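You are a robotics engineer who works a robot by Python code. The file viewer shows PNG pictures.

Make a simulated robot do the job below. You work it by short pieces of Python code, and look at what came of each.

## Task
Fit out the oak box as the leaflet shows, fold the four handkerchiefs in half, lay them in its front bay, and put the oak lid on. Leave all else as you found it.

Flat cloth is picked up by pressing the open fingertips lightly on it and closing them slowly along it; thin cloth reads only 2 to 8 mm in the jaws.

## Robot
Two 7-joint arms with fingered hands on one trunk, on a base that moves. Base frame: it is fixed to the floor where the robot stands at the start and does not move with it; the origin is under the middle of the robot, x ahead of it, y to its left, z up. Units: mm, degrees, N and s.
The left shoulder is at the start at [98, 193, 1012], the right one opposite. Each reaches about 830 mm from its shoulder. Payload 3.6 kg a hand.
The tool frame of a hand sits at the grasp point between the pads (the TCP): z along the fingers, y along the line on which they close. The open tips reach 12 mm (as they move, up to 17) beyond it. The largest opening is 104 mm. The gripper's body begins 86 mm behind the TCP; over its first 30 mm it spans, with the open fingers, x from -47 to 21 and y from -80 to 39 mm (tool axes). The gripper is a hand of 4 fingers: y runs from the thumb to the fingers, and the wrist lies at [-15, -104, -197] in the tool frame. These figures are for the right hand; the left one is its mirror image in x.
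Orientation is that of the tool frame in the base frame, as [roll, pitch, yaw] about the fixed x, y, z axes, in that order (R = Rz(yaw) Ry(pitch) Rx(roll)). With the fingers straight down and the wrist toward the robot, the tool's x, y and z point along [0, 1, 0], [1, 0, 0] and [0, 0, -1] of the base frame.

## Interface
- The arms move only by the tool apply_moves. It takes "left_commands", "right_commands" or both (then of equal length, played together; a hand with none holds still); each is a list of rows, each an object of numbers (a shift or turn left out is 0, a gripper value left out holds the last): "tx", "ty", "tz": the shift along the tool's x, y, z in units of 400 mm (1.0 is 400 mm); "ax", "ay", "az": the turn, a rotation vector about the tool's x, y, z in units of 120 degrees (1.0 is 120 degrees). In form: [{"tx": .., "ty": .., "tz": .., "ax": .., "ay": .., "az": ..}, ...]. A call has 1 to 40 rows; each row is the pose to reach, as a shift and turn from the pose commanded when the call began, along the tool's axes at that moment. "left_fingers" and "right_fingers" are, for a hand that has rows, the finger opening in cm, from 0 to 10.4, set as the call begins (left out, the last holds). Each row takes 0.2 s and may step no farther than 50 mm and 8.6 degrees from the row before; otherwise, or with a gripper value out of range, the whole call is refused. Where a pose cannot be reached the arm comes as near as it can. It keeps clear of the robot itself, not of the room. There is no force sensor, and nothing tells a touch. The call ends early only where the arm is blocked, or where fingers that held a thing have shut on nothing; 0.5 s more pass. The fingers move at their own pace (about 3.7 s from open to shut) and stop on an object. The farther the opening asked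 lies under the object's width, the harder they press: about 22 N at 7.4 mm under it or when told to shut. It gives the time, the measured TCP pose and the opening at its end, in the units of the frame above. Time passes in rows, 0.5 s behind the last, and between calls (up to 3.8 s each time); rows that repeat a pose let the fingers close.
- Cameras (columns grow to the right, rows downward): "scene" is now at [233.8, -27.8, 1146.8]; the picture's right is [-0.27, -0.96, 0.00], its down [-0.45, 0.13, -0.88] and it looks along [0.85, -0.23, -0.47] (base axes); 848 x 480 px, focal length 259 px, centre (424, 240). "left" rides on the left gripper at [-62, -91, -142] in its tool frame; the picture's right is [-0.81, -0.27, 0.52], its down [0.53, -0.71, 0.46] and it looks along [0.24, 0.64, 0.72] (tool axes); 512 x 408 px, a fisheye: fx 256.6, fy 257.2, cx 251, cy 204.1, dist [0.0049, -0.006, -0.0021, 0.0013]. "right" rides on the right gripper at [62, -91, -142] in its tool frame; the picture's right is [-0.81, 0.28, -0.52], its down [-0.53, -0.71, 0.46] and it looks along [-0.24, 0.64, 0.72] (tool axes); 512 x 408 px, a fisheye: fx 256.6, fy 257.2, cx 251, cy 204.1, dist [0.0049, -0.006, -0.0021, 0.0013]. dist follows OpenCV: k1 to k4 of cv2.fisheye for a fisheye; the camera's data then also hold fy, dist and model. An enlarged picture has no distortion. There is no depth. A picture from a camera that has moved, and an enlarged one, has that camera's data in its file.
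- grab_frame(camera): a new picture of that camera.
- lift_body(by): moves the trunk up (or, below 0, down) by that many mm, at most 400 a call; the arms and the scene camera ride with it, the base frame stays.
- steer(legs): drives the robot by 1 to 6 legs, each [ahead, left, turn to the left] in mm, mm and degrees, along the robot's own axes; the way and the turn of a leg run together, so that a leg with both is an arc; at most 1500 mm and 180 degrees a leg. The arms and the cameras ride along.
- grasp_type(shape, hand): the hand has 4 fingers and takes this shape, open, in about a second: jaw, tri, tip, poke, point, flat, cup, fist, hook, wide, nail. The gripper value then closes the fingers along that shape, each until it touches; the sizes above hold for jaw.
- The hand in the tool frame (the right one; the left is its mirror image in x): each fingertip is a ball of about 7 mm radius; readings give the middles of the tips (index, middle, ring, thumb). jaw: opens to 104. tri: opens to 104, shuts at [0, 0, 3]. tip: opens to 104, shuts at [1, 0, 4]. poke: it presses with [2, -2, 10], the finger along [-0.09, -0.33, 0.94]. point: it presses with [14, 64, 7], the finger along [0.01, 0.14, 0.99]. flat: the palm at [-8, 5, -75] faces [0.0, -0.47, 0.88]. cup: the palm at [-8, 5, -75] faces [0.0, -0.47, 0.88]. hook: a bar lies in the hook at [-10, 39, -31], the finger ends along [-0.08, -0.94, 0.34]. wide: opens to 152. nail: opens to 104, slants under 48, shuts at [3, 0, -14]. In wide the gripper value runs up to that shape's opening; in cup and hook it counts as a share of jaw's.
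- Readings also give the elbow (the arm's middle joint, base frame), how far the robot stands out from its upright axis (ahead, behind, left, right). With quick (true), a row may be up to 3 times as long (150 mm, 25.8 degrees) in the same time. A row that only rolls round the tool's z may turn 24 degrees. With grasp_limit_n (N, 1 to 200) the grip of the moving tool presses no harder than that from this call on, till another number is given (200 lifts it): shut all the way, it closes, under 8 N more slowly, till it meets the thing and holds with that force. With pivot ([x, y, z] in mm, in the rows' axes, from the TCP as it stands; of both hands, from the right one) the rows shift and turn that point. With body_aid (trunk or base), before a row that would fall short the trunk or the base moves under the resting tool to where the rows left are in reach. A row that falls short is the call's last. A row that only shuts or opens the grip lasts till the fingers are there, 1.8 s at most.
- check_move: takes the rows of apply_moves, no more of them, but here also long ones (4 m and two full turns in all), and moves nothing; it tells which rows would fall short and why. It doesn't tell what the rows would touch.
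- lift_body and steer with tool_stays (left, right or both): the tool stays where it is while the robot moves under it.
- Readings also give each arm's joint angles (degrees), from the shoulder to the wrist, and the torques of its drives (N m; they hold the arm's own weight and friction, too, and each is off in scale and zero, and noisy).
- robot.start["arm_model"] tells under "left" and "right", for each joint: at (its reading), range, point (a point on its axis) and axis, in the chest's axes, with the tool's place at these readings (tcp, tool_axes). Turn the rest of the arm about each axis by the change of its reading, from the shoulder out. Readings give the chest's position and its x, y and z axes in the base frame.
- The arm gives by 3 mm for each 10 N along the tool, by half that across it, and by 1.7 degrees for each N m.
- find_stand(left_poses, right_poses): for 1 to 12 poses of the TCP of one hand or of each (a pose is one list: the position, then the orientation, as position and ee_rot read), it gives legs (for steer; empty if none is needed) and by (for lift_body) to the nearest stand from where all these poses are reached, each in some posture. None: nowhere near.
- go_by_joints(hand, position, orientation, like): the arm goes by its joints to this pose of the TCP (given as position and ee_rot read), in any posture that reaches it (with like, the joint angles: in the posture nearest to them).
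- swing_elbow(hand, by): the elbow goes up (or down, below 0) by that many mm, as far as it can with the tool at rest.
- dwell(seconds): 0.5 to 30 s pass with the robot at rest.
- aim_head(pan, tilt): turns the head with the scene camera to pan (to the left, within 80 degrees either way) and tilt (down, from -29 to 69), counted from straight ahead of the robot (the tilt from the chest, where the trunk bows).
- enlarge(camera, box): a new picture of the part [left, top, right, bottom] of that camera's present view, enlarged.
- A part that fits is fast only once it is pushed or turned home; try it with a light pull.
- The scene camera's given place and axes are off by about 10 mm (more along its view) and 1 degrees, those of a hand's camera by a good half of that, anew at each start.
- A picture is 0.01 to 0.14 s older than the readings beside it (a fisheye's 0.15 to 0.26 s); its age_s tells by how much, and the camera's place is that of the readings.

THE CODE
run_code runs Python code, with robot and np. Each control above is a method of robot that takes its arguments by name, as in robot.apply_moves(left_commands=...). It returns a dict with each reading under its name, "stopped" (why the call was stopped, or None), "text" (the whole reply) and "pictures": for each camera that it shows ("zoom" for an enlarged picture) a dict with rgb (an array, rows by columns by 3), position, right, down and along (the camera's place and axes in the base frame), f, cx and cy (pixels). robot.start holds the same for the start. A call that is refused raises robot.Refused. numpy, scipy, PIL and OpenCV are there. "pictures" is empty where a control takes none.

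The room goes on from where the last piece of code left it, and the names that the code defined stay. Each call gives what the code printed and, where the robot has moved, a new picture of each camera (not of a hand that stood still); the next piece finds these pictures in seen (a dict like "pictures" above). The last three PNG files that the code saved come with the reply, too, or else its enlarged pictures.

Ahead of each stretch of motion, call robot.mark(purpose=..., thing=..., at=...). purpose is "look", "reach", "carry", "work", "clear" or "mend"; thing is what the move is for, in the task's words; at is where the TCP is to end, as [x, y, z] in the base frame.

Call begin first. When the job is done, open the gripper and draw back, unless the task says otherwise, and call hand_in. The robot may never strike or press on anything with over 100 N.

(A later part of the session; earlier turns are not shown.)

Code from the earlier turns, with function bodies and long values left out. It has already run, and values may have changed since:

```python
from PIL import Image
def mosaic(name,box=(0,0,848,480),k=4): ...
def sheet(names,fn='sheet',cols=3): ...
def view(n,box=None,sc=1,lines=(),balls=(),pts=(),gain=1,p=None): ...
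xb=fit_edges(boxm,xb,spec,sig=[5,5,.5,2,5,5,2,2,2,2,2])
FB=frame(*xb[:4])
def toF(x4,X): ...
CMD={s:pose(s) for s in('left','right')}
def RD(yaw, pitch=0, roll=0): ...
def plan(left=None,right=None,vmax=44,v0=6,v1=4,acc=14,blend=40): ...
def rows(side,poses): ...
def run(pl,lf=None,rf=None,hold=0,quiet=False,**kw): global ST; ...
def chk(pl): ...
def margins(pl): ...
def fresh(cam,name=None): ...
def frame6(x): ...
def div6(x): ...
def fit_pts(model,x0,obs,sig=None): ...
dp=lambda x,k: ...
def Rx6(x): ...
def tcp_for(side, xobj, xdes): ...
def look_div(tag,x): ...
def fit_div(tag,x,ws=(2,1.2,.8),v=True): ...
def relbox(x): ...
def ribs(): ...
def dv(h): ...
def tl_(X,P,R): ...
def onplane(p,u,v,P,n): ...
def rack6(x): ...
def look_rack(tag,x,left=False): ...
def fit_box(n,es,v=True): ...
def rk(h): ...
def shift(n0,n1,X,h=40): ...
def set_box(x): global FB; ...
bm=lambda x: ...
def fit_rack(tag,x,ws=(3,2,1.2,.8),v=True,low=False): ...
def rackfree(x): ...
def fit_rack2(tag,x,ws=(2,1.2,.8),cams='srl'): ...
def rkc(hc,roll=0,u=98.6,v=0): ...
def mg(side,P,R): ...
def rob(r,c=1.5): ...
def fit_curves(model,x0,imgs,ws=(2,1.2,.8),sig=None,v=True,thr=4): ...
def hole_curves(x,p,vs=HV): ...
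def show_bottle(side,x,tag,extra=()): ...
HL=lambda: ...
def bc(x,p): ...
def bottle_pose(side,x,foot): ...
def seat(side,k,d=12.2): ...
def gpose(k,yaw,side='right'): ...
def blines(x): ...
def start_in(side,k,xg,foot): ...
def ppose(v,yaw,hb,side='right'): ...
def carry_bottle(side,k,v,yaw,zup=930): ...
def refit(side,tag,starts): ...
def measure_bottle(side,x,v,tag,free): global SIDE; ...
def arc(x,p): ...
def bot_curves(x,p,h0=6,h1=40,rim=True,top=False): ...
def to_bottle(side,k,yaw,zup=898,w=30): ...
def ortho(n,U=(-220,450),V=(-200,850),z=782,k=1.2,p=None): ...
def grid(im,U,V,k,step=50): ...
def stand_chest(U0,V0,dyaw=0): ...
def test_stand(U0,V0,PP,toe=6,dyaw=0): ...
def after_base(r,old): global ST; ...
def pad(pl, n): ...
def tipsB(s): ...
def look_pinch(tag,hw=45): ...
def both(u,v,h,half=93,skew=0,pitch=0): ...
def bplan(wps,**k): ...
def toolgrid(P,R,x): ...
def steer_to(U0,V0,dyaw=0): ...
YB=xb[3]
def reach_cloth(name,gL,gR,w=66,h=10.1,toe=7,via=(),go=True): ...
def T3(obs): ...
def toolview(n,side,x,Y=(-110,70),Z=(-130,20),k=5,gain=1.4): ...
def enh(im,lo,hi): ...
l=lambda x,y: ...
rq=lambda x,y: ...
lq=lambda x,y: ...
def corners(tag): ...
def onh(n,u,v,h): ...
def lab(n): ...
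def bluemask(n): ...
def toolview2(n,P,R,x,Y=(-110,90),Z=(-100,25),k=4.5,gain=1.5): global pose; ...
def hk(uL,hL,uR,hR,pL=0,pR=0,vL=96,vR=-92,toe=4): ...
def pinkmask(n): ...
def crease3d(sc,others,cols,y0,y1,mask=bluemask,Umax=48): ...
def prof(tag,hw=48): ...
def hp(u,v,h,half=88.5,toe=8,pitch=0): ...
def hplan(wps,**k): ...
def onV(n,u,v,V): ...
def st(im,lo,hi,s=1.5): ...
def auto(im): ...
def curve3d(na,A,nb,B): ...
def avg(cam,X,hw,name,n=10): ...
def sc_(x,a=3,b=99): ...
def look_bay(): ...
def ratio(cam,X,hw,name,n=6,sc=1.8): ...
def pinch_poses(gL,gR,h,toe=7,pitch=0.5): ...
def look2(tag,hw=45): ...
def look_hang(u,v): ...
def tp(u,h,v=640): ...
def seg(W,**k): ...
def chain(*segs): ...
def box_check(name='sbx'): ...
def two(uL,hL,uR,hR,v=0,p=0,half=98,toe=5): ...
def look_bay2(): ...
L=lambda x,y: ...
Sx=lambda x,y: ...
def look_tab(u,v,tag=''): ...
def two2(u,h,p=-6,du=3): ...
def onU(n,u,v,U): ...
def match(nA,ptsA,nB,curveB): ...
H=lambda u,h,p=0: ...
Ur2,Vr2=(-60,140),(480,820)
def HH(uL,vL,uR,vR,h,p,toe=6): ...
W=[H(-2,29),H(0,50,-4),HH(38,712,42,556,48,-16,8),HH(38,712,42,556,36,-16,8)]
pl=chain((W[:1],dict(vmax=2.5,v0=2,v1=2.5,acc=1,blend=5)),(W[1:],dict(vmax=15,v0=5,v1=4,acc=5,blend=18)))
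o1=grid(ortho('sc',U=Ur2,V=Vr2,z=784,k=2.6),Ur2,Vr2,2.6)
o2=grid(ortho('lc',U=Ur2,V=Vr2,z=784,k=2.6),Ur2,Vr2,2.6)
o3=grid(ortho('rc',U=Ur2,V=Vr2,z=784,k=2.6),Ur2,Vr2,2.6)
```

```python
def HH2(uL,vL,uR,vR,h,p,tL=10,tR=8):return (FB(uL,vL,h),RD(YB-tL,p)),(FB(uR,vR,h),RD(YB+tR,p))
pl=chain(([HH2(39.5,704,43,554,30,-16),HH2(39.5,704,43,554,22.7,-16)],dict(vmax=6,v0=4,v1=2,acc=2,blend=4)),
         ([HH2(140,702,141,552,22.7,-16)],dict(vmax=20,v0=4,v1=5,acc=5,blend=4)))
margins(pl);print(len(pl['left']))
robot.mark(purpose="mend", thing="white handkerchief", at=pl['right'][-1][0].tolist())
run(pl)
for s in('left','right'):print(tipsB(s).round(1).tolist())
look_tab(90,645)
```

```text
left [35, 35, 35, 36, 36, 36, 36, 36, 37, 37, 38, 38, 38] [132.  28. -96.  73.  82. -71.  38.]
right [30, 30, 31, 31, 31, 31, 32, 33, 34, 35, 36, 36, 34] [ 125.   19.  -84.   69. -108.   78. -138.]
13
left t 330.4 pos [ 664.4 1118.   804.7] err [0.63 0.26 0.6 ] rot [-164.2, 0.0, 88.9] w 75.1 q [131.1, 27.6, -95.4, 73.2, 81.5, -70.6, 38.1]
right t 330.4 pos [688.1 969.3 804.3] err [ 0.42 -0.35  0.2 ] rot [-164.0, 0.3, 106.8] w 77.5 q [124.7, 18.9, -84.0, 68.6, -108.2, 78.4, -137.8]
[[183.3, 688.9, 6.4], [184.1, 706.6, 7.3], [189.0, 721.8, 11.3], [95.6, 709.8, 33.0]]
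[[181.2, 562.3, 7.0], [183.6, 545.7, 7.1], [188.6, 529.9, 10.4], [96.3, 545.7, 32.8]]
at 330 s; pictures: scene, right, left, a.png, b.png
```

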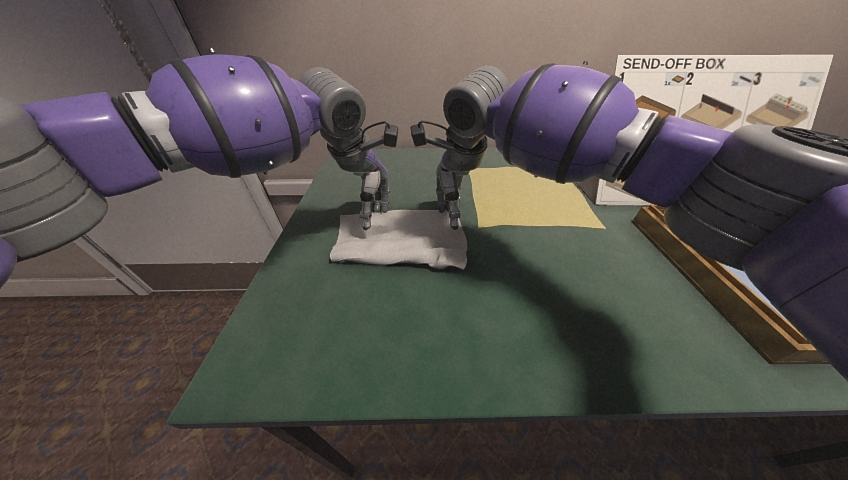

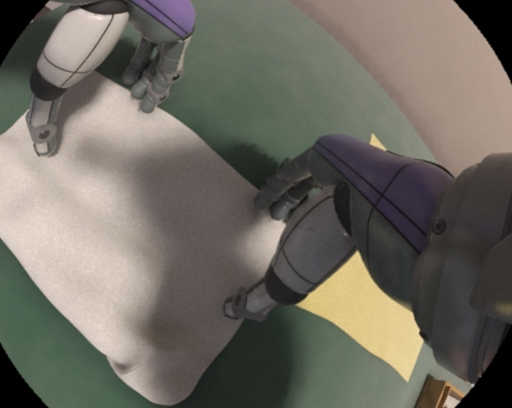

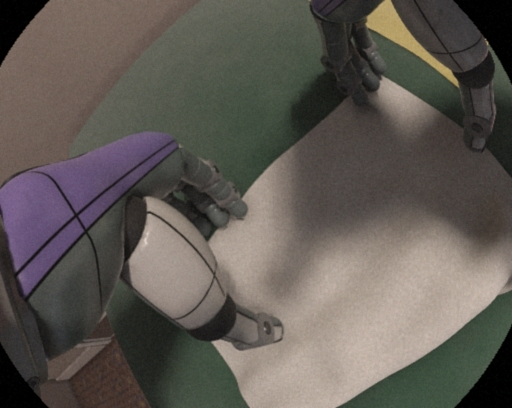

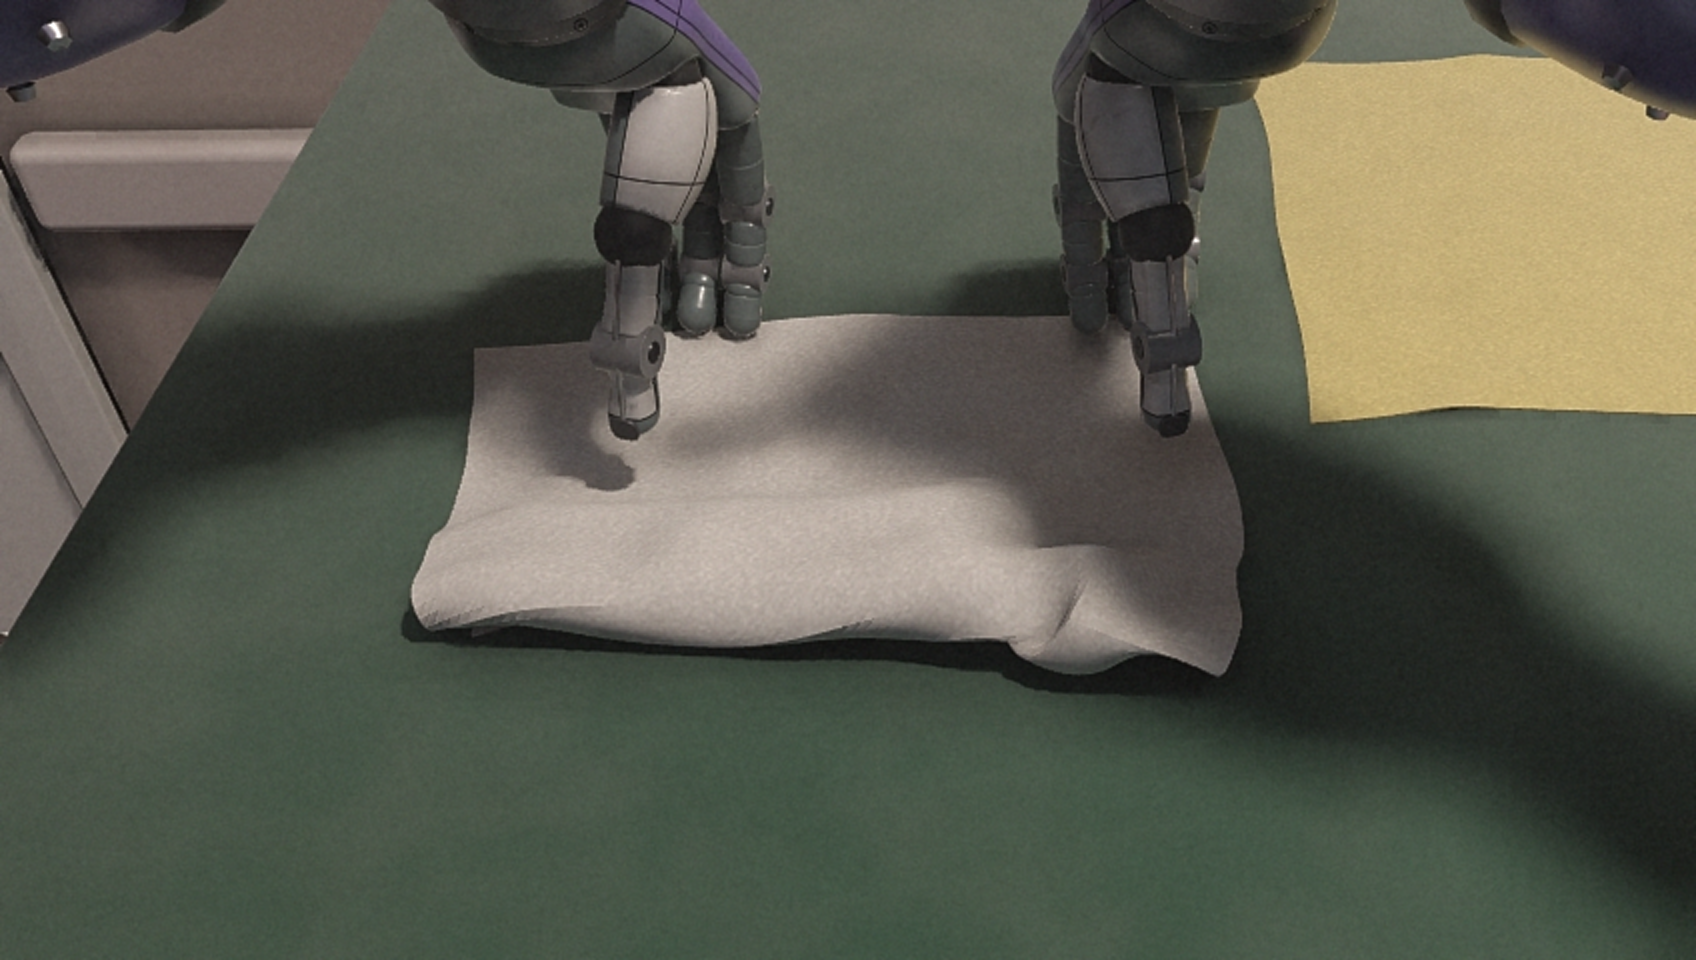

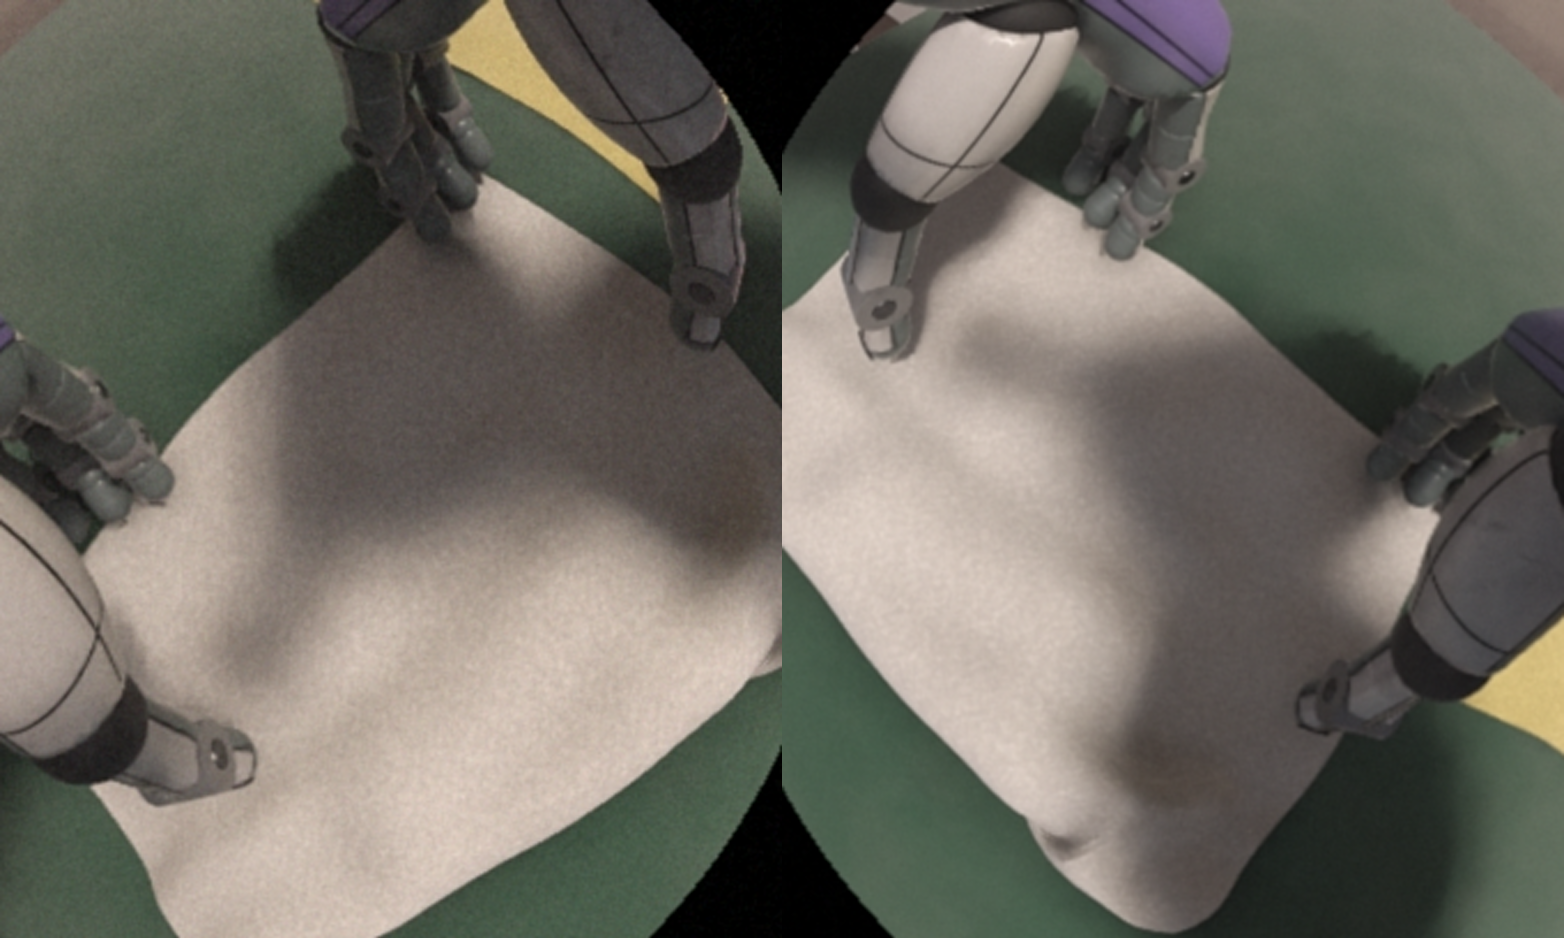

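```python
pl=chain(([HH2(226,700,223,550,22.7,-16)],dict(vmax=20,v0=5,v1=4,acc=5,blend=4)))
margins(pl);print(len(pl['left']))
t=robot.check_move(left_commands=rows('left',pl['left']),right_commands=rows('right',pl['right']))['text'];print(t[:400])
if 'every row is in reach' in t:
    robot.mark(purpose="mend", thing="white handkerchief", at=pl['right'][-1][0].tolist())
    run(pl)
    for s in('left','right'):print(tipsB(s).round(1).tolist())
    look_tab(150,645)
```

```text
left [39, 39, 40, 41, 37, 33, 25, 14] [128.   1. -90.  16.  89. -70.   5.]
right [33, 30, 27, 22, 17, 11, 2, -4] [ 127.   -6.  -82.   11. -102.   70. -170.]
8
right hand would fall short: row 8 (row 8: the arm is stretched; short by 6.0 mm and 0.0 degrees; the last pose is in reach with the trunk moved by -50.0 mm; with body_aid the robot looks for a place from which the rows are in reach)
left fingertips at the last pose, as now bent (base frame): [[794.0, 1123.0, 786.0], [792.0, 1140.0, 787.0], [793.0, 1157.0, 791.0], [704.0, 1131.0, 813.0]]
right fin
at 330 s; pictures: scene
```

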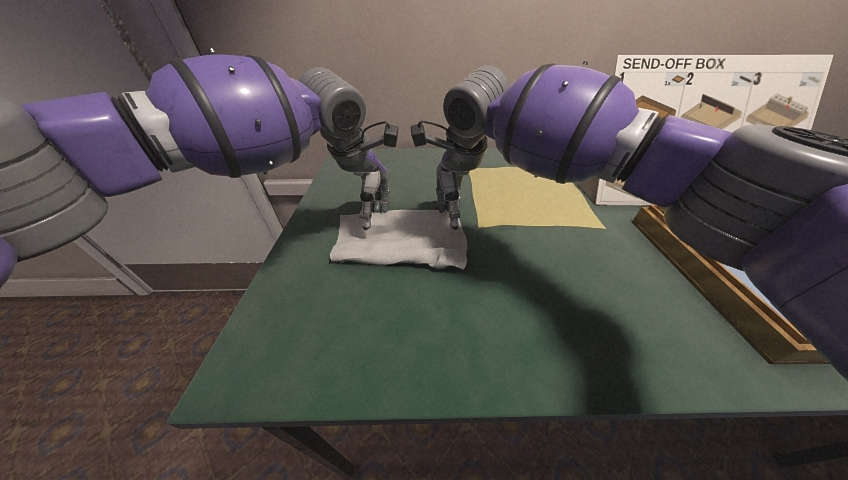

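```python
def tipP(uL,vL,uR,vR,p,tL=10,tR=8,ht=6.45,off=(0,45.3,3.9)):
    o=[]
    for u,v,y in((uL,vL,YB-tL),(uR,vR,YB+tR)):
        R=RD(y,p);o.append((FB(u,v,ht)-R@np.array(off),R))
    return tuple(o)
cur=[toF(xb,CMD[s][0]+CMD[s][1]@[0,45.3,3.9]) for s in('left','right')];print(cur)
W=[tipP(cur[0][0]+106*f,cur[0][1]-2*f,cur[1][0]+100*f,cur[1][1]-2*f,-16+10*f) for f in(0.25,0.5,0.75,1)]
pl=chain((W,dict(vmax=20,v0=5,v1=4,acc=5,blend=4)))
margins(pl);print(len(pl['left']))
t=robot.check_move(left_commands=rows('left',pl['left']),right_commands=rows('right',pl['right']))['text'];print(t[:100])
if 'every row is in reach' in t:
    robot.mark(purpose="mend", thing="white handkerchief", at=pl['right'][-1][0].tolist())
    run(pl)
    for s in('left','right'):print(tipsB(s).round(1).tolist())
    look_tab(160,645)
    mosaic('m0',box=(212,180,636,420));Ur,Vr=(-20,340),(470,830)
    Image.fromarray(grid(ortho('m0',U=Ur,V=Vr,z=783,k=2.6),Ur,Vr,2.6)).save('c.png')
```

```text
[array([181.83, 694.63,   6.46]), array([183.06, 557.92,   6.46])]
left [39, 39, 40, 41, 41, 41, 39, 38, 37] [127.  14. -93.  41.  82. -59.  20.]
right [33, 32, 30, 28, 25, 23, 21, 19, 18] [ 124.    6.  -83.   38. -110.   63. -154.]
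9
every row is in reach
left fingertips at the last pose, as now bent (base frame): [[813.0, 1126.0, 7
left t 332.6 pos [ 767.1 1132.9  797.5] err [0.44 0.89 1.04] rot [-173.9, -0.1, 88.8] w 74.8 q [126.3, 13.2, -90.4, 40.0, 79.8, -59.6, 19.7]
right t 332.6 pos [785.  981.8 796.8] err [ 0.27 -0.53  0.34] rot [-173.9, 0.2, 106.9] w 78.5 q [123.8, 6.1, -82.9, 37.3, -110.2, 63.2, -154.6]
[[288.5, 687.0, 7.3], [288.9, 704.4, 7.2], [294.1, 720.5, 11.8], [198.4, 709.1, 18.0]]
[[282.2, 561.2, 6.5], [283.8, 544.4, 6.2], [287.8, 527.8, 10.6], [193.0, 543.0, 17.3]]
at 333 s; pictures: scene, right, left, a.png, b.png, c.png
```

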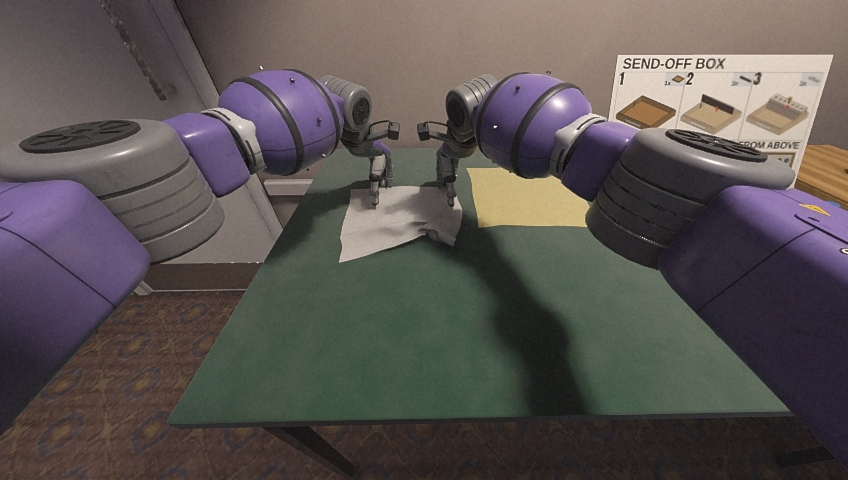

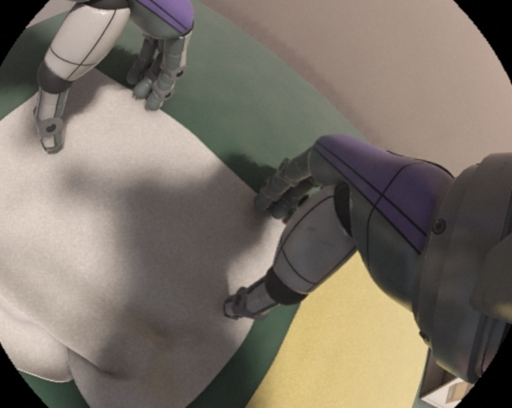

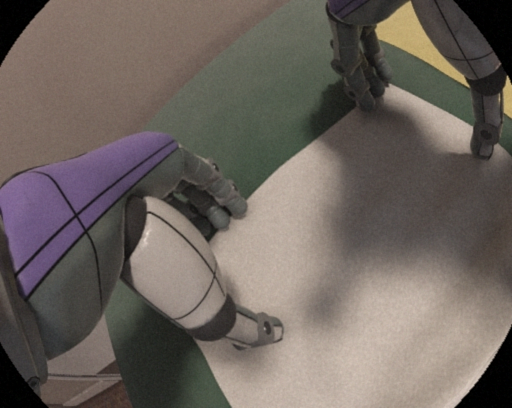

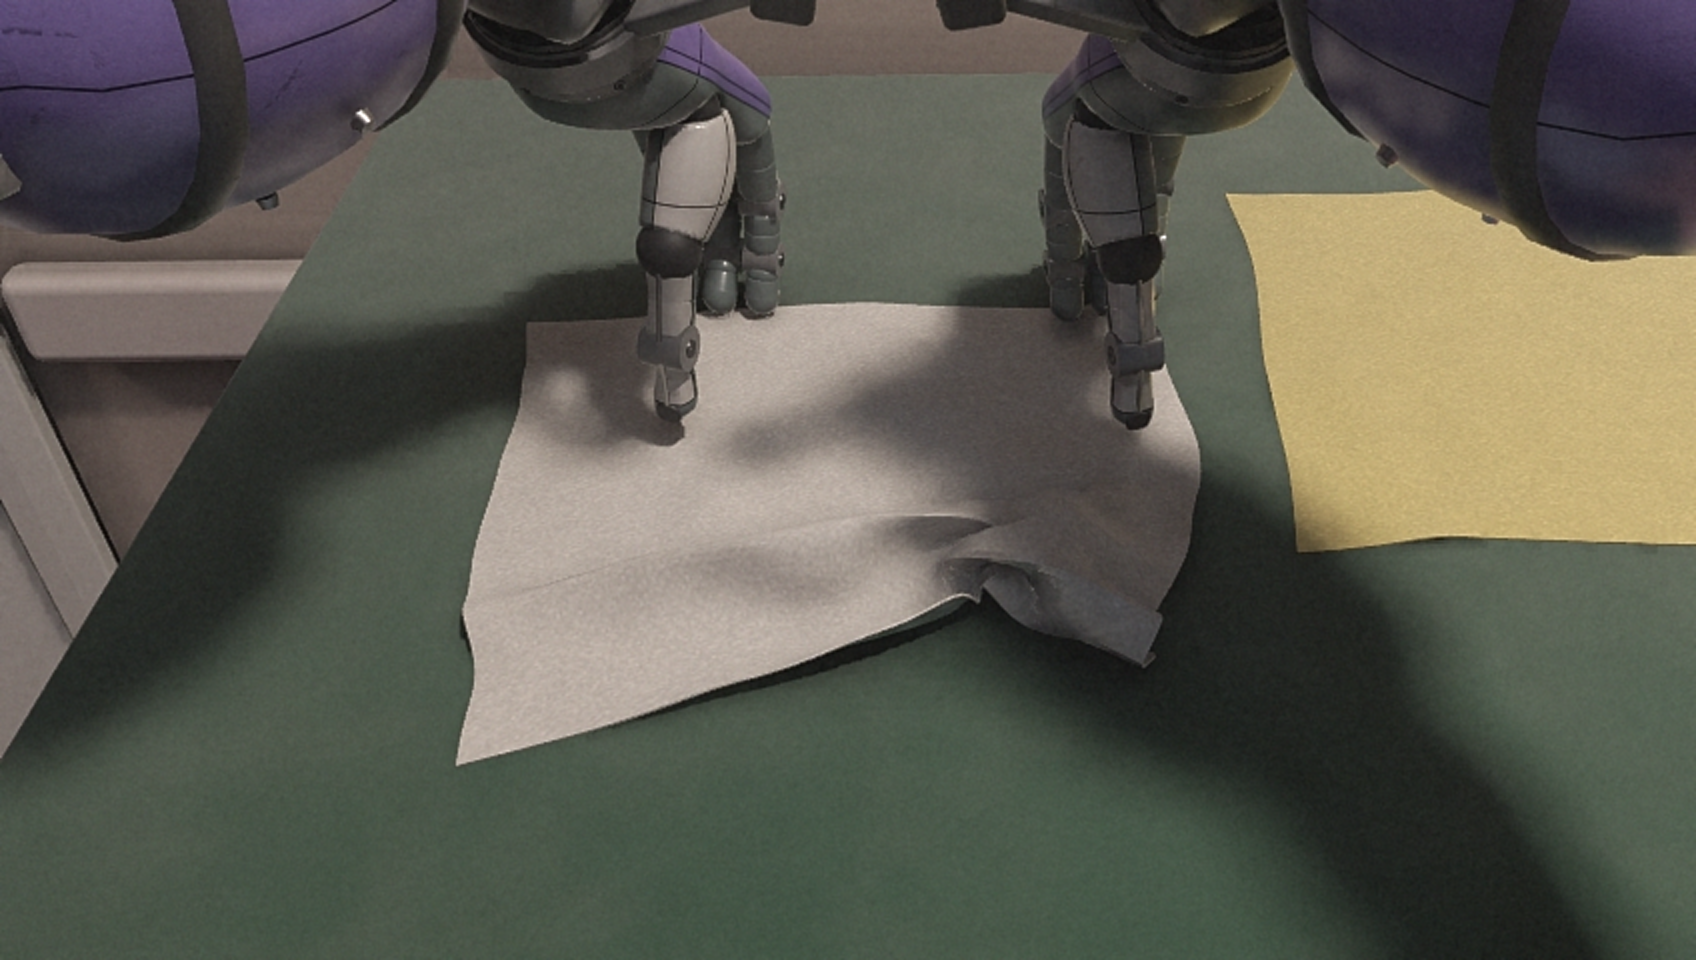

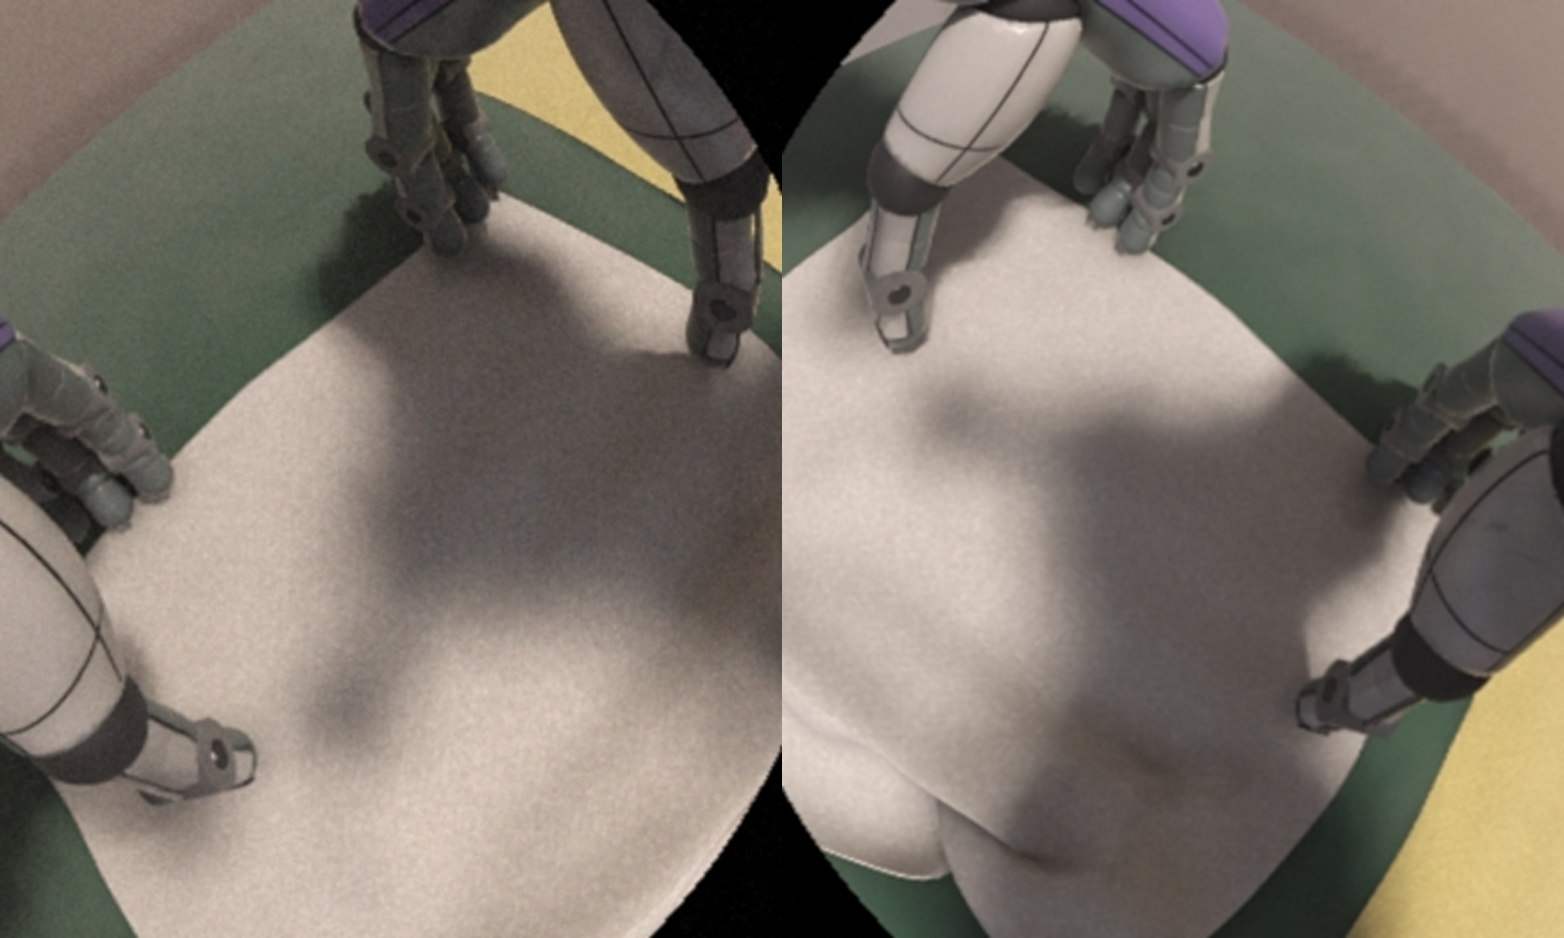

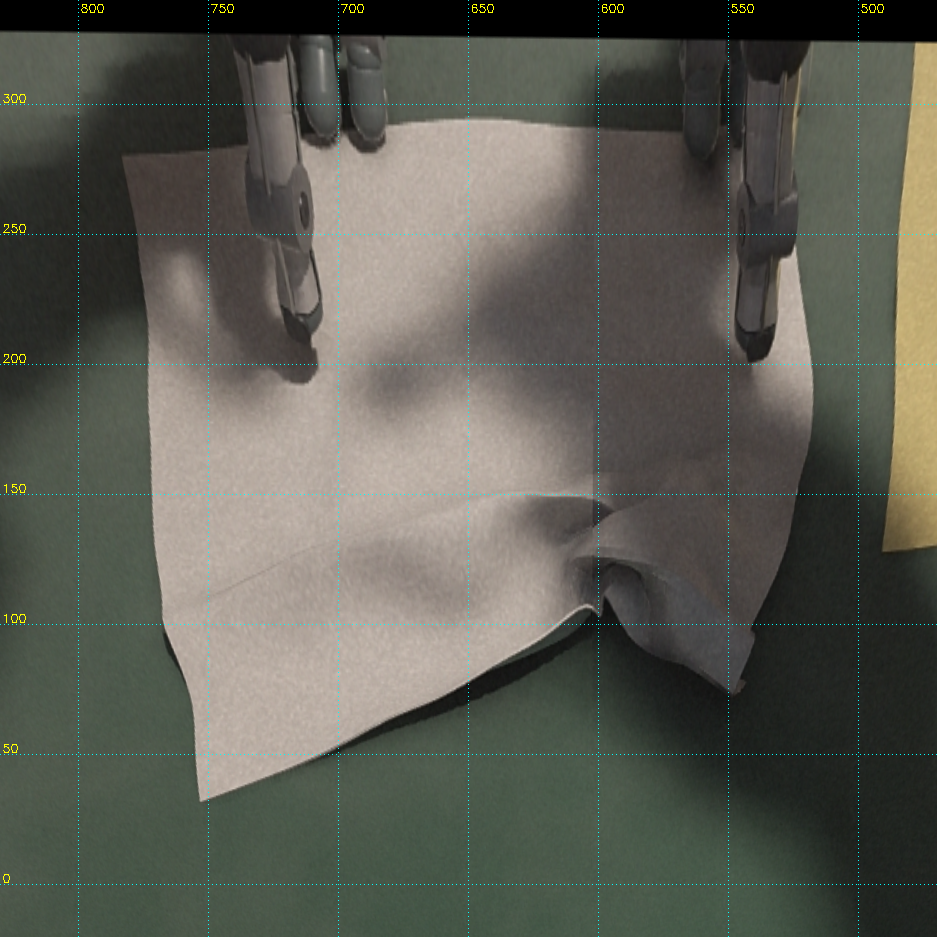

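```python
avg('scene',FB(100,585,8),42,'z1',n=5)
Image.fromarray(view('z1',gain=1.8,sc=2)).save('a.png')
fresh('right','rc');Image.fromarray(view('rc',box=(0,200,300,408),gain=1.4,sc=4)).save('b.png')
```

```text
at 333 s; pictures: a.png, b.png
```

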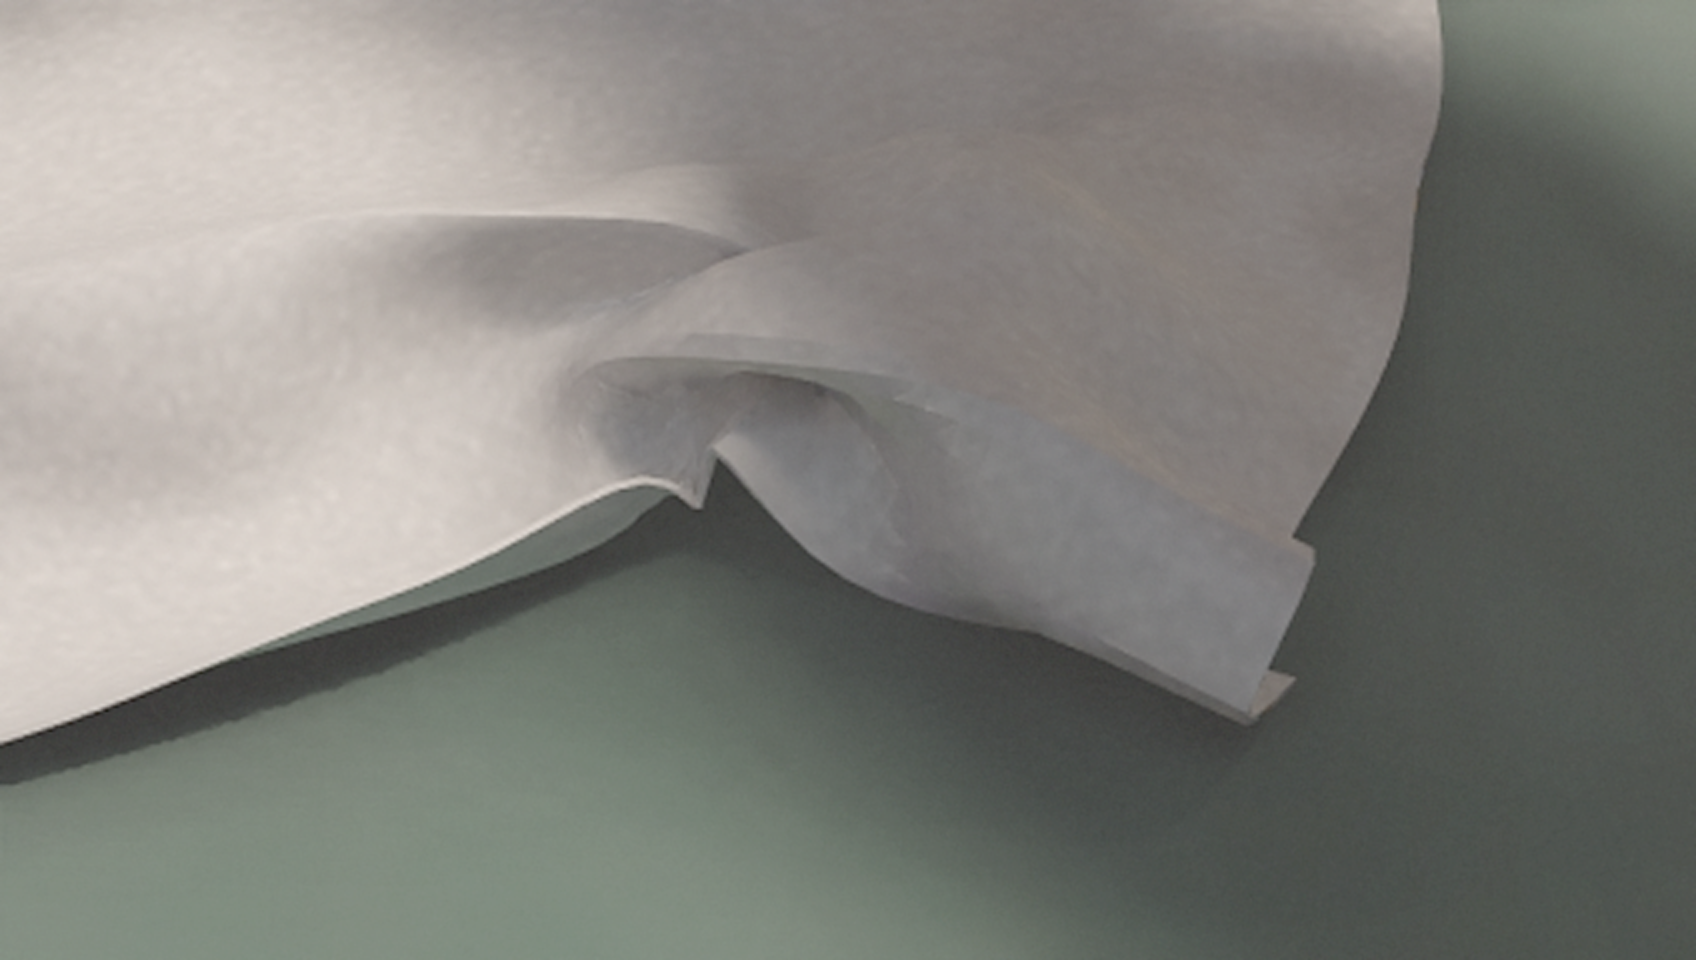

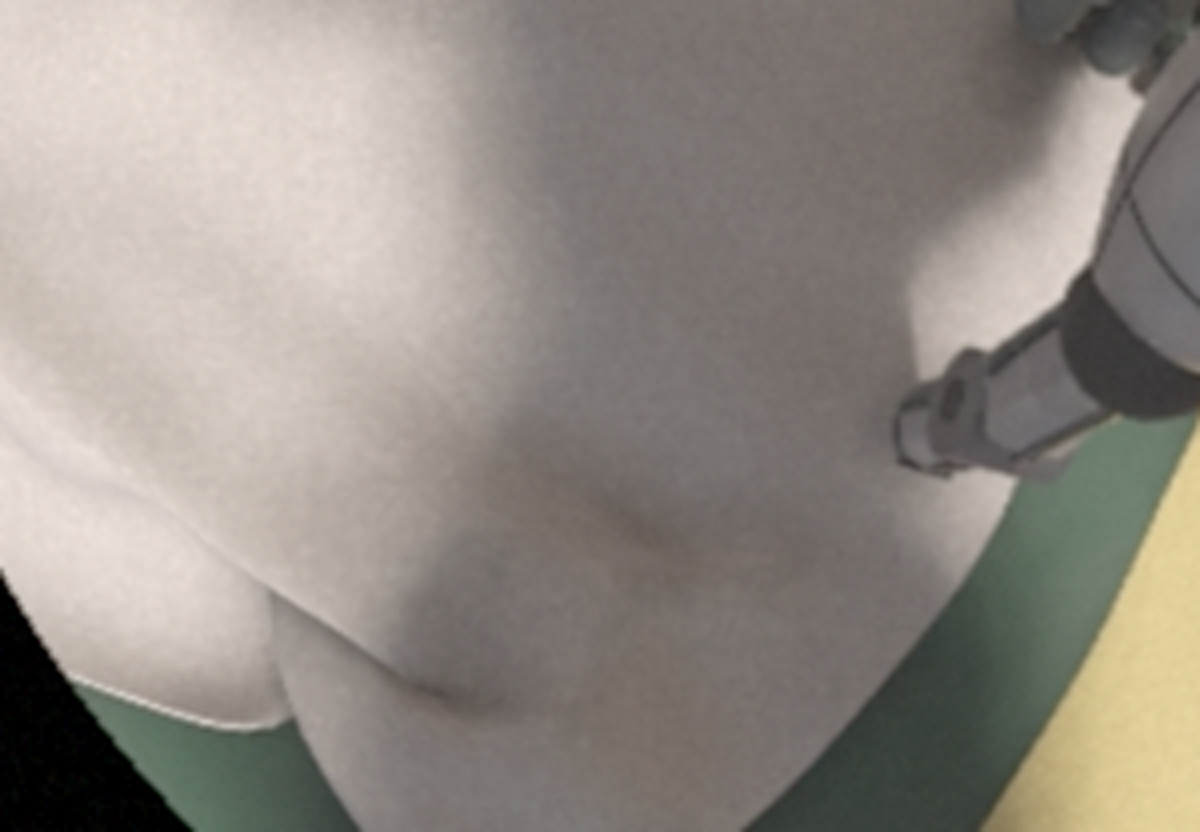

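```python
def tip1(u,v,yaw,p,ht=6.45,w=36):
    R=RD(YB+yaw,p);return (FB(u,v,ht)-R@np.array([2.5,w/2+7.3,3.9]),R)
PL,RL=CMD['left']
A=tip1(88,655,-8,-10)
pl=plan(left=[(PL+[-3,0,28],RL),tip1(130,700,-9,-9,ht=42),tip1(88,655,-8,-10,ht=36),A],vmax=36,v1=2.5,acc=9,blend=30);margins(pl);print(len(pl['left']))
robot.mark(purpose="mend", thing="white handkerchief", at=A[0].tolist())
run(pl,lf=36)
for s in('left','right'):print(tipsB(s).round(1).tolist())
look_tab(150,645)
```

```text
left [37, 39, 40, 39, 38, 37, 37, 37, 38, 39, 40] [130.  33. -95. 101.  68. -73.  64.]
11
left t 335.4 pos [ 595.7 1060.7  796.3] err [0.34 0.19 0.22] rot [-170.1, -0.2, 90.8] w 37.1 q [132.7, 32.5, -98.0, 100.9, 68.9, -71.7, 65.2]
[[86.6, 646.9, 8.2], [89.0, 663.8, 6.5], [93.0, 678.8, 11.3], [38.3, 659.7, 16.3]]
[[281.7, 560.9, 6.9], [283.9, 544.4, 6.2], [287.9, 527.8, 10.5], [193.1, 543.0, 17.2]]
at 335 s; pictures: scene, left, a.png, b.png
```

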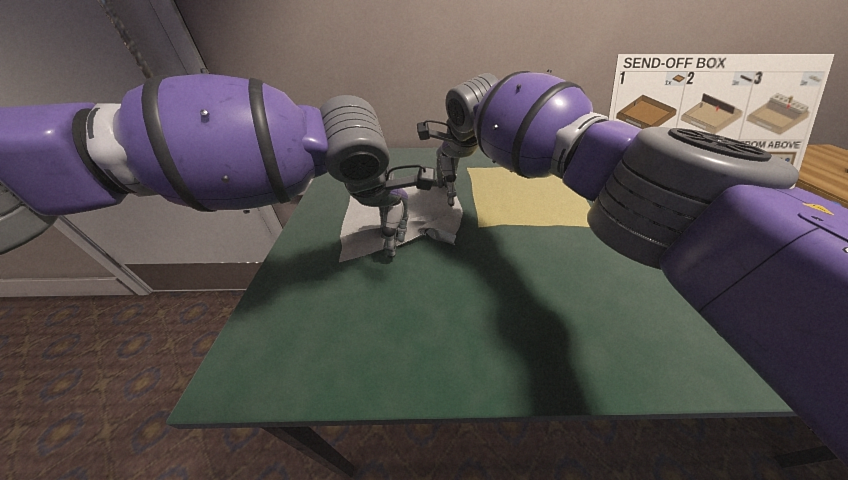

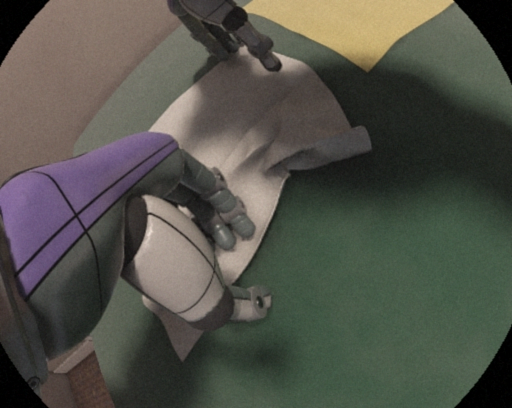

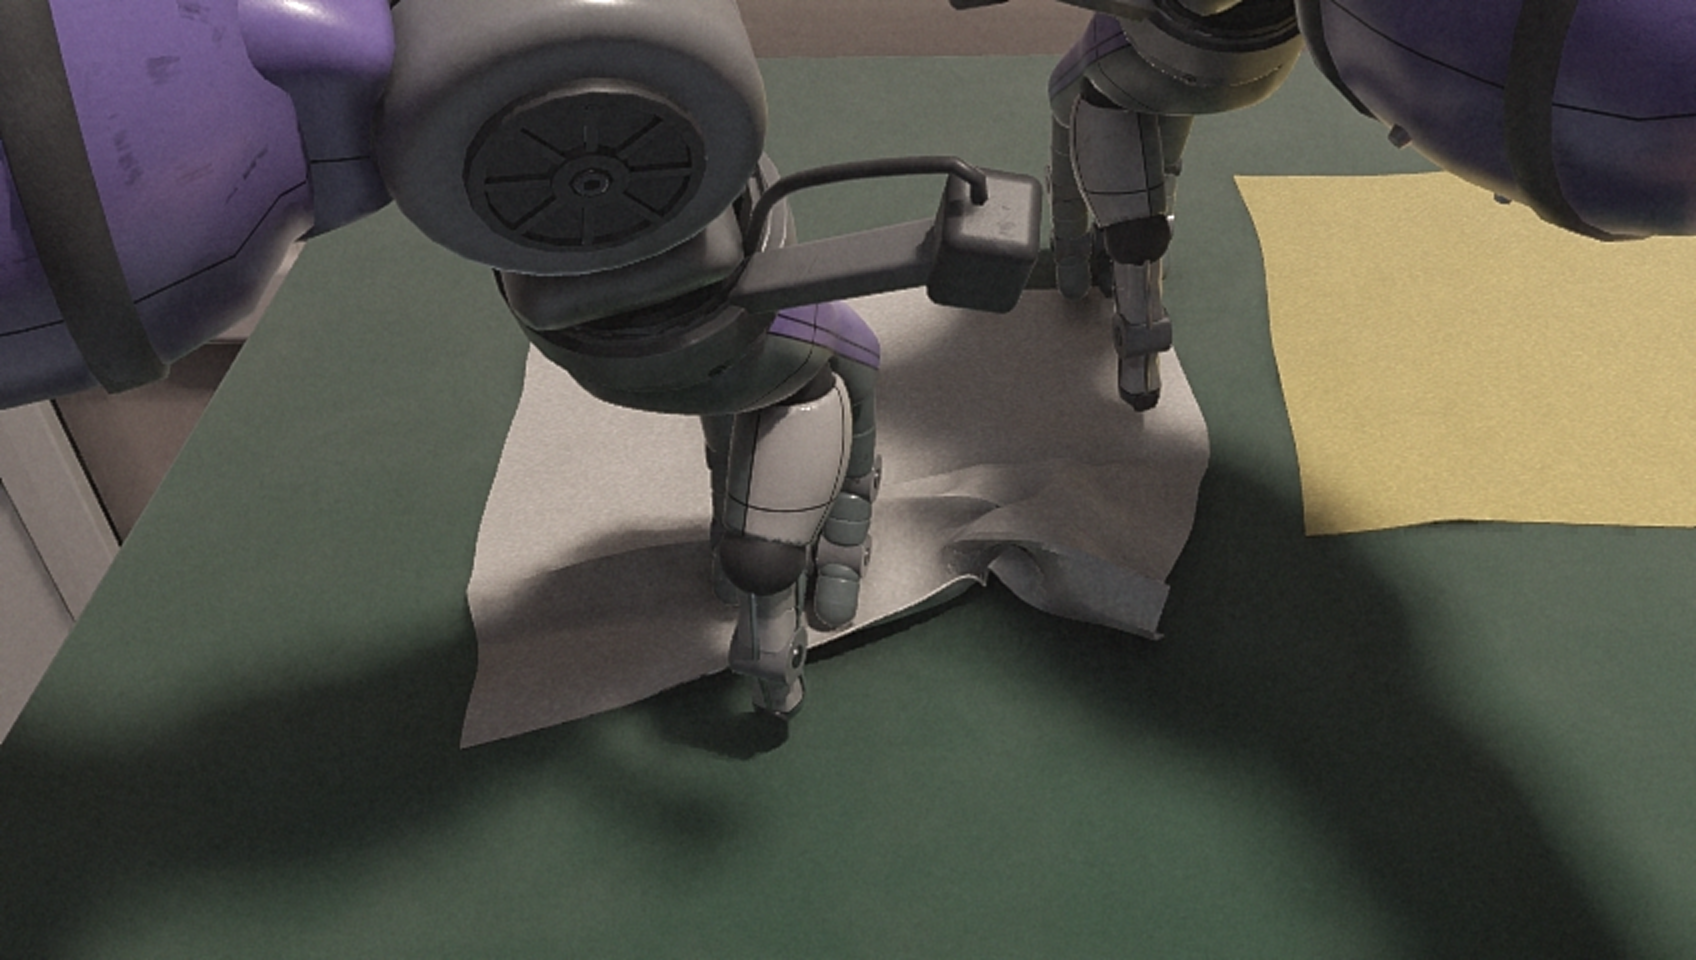

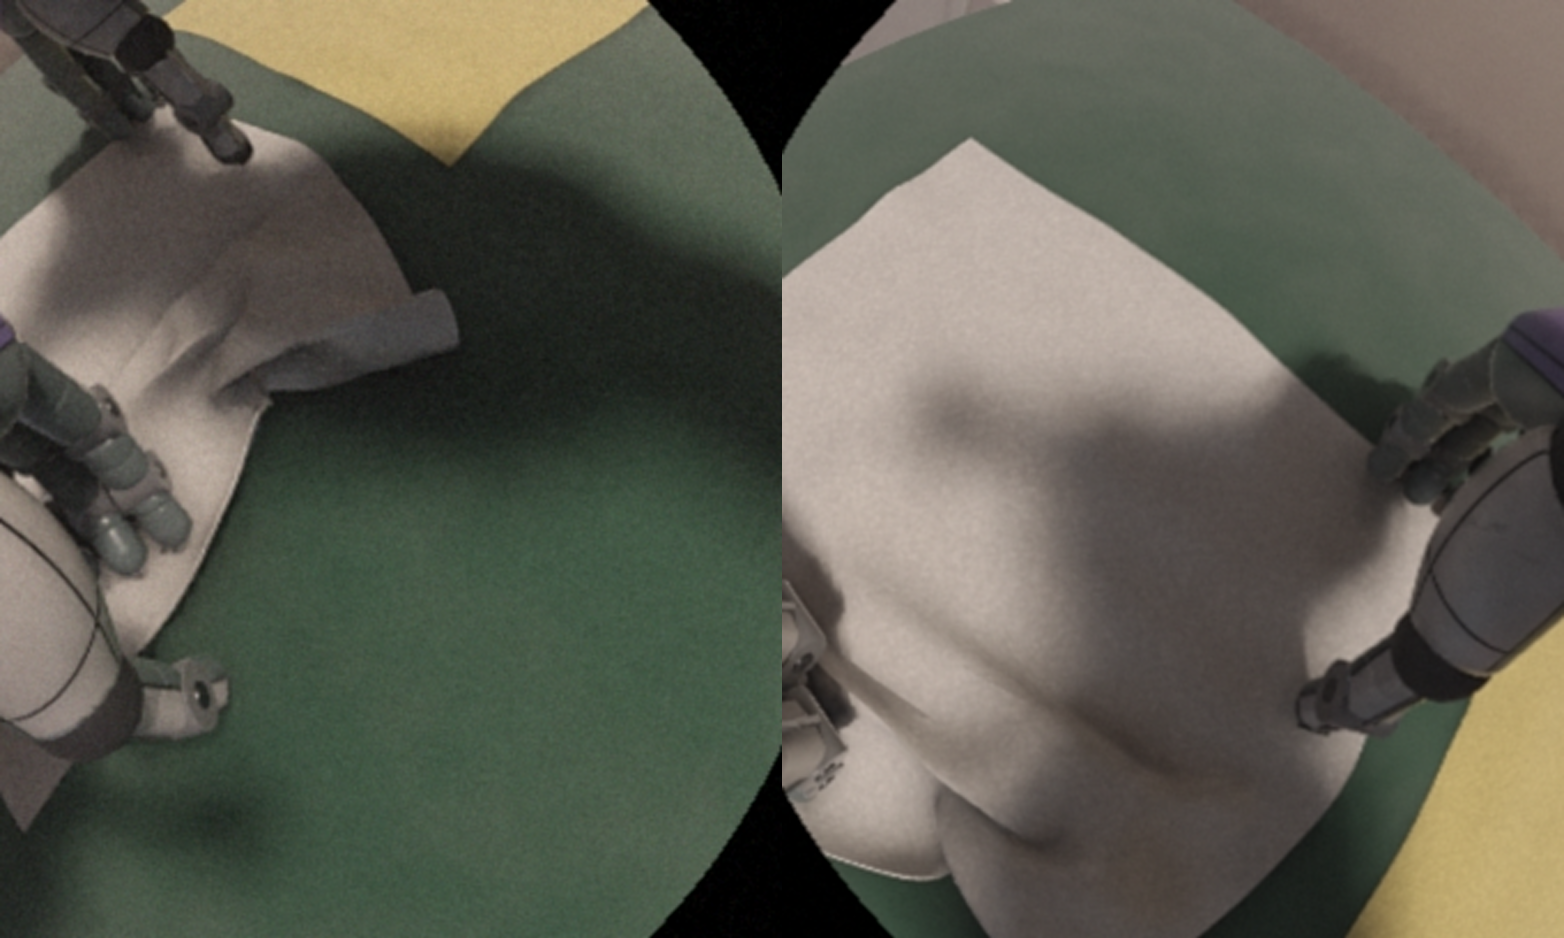

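```python
W=[tip1(88-44*f,655+22*f,-8-16*f,-10) for f in(0.33,0.66,1)]
pl=plan(left=W,vmax=11,v0=4,v1=3,acc=4,blend=10);margins(pl)
robot.mark(purpose="mend", thing="white handkerchief", at=W[-1][0].tolist())
run(pl)
for s in('left','right'):print(tipsB(s).round(1).tolist())
look_tab(150,645)
```

```text
left [37, 37, 37, 37, 37, 36, 34, 33, 33, 32] [133.  43. -98. 112.  72. -66.  50.]
left t 337.6 pos [ 549.8 1082.5  797. ] err [1.13 0.19 0.92] rot [-170.0, 0.2, 74.8] w 37.1 q [133.2, 43.0, -98.2, 111.7, 72.3, -65.9, 49.8]
[[41.2, 668.8, 6.8], [48.1, 685.1, 7.1], [56.1, 698.5, 11.8], [-1.7, 695.2, 17.0]]
[[281.7, 560.9, 6.9], [284.0, 544.3, 6.2], [288.0, 527.7, 10.6], [193.2, 543.0, 17.3]]
at 338 s; pictures: scene, left, a.png, b.png
```

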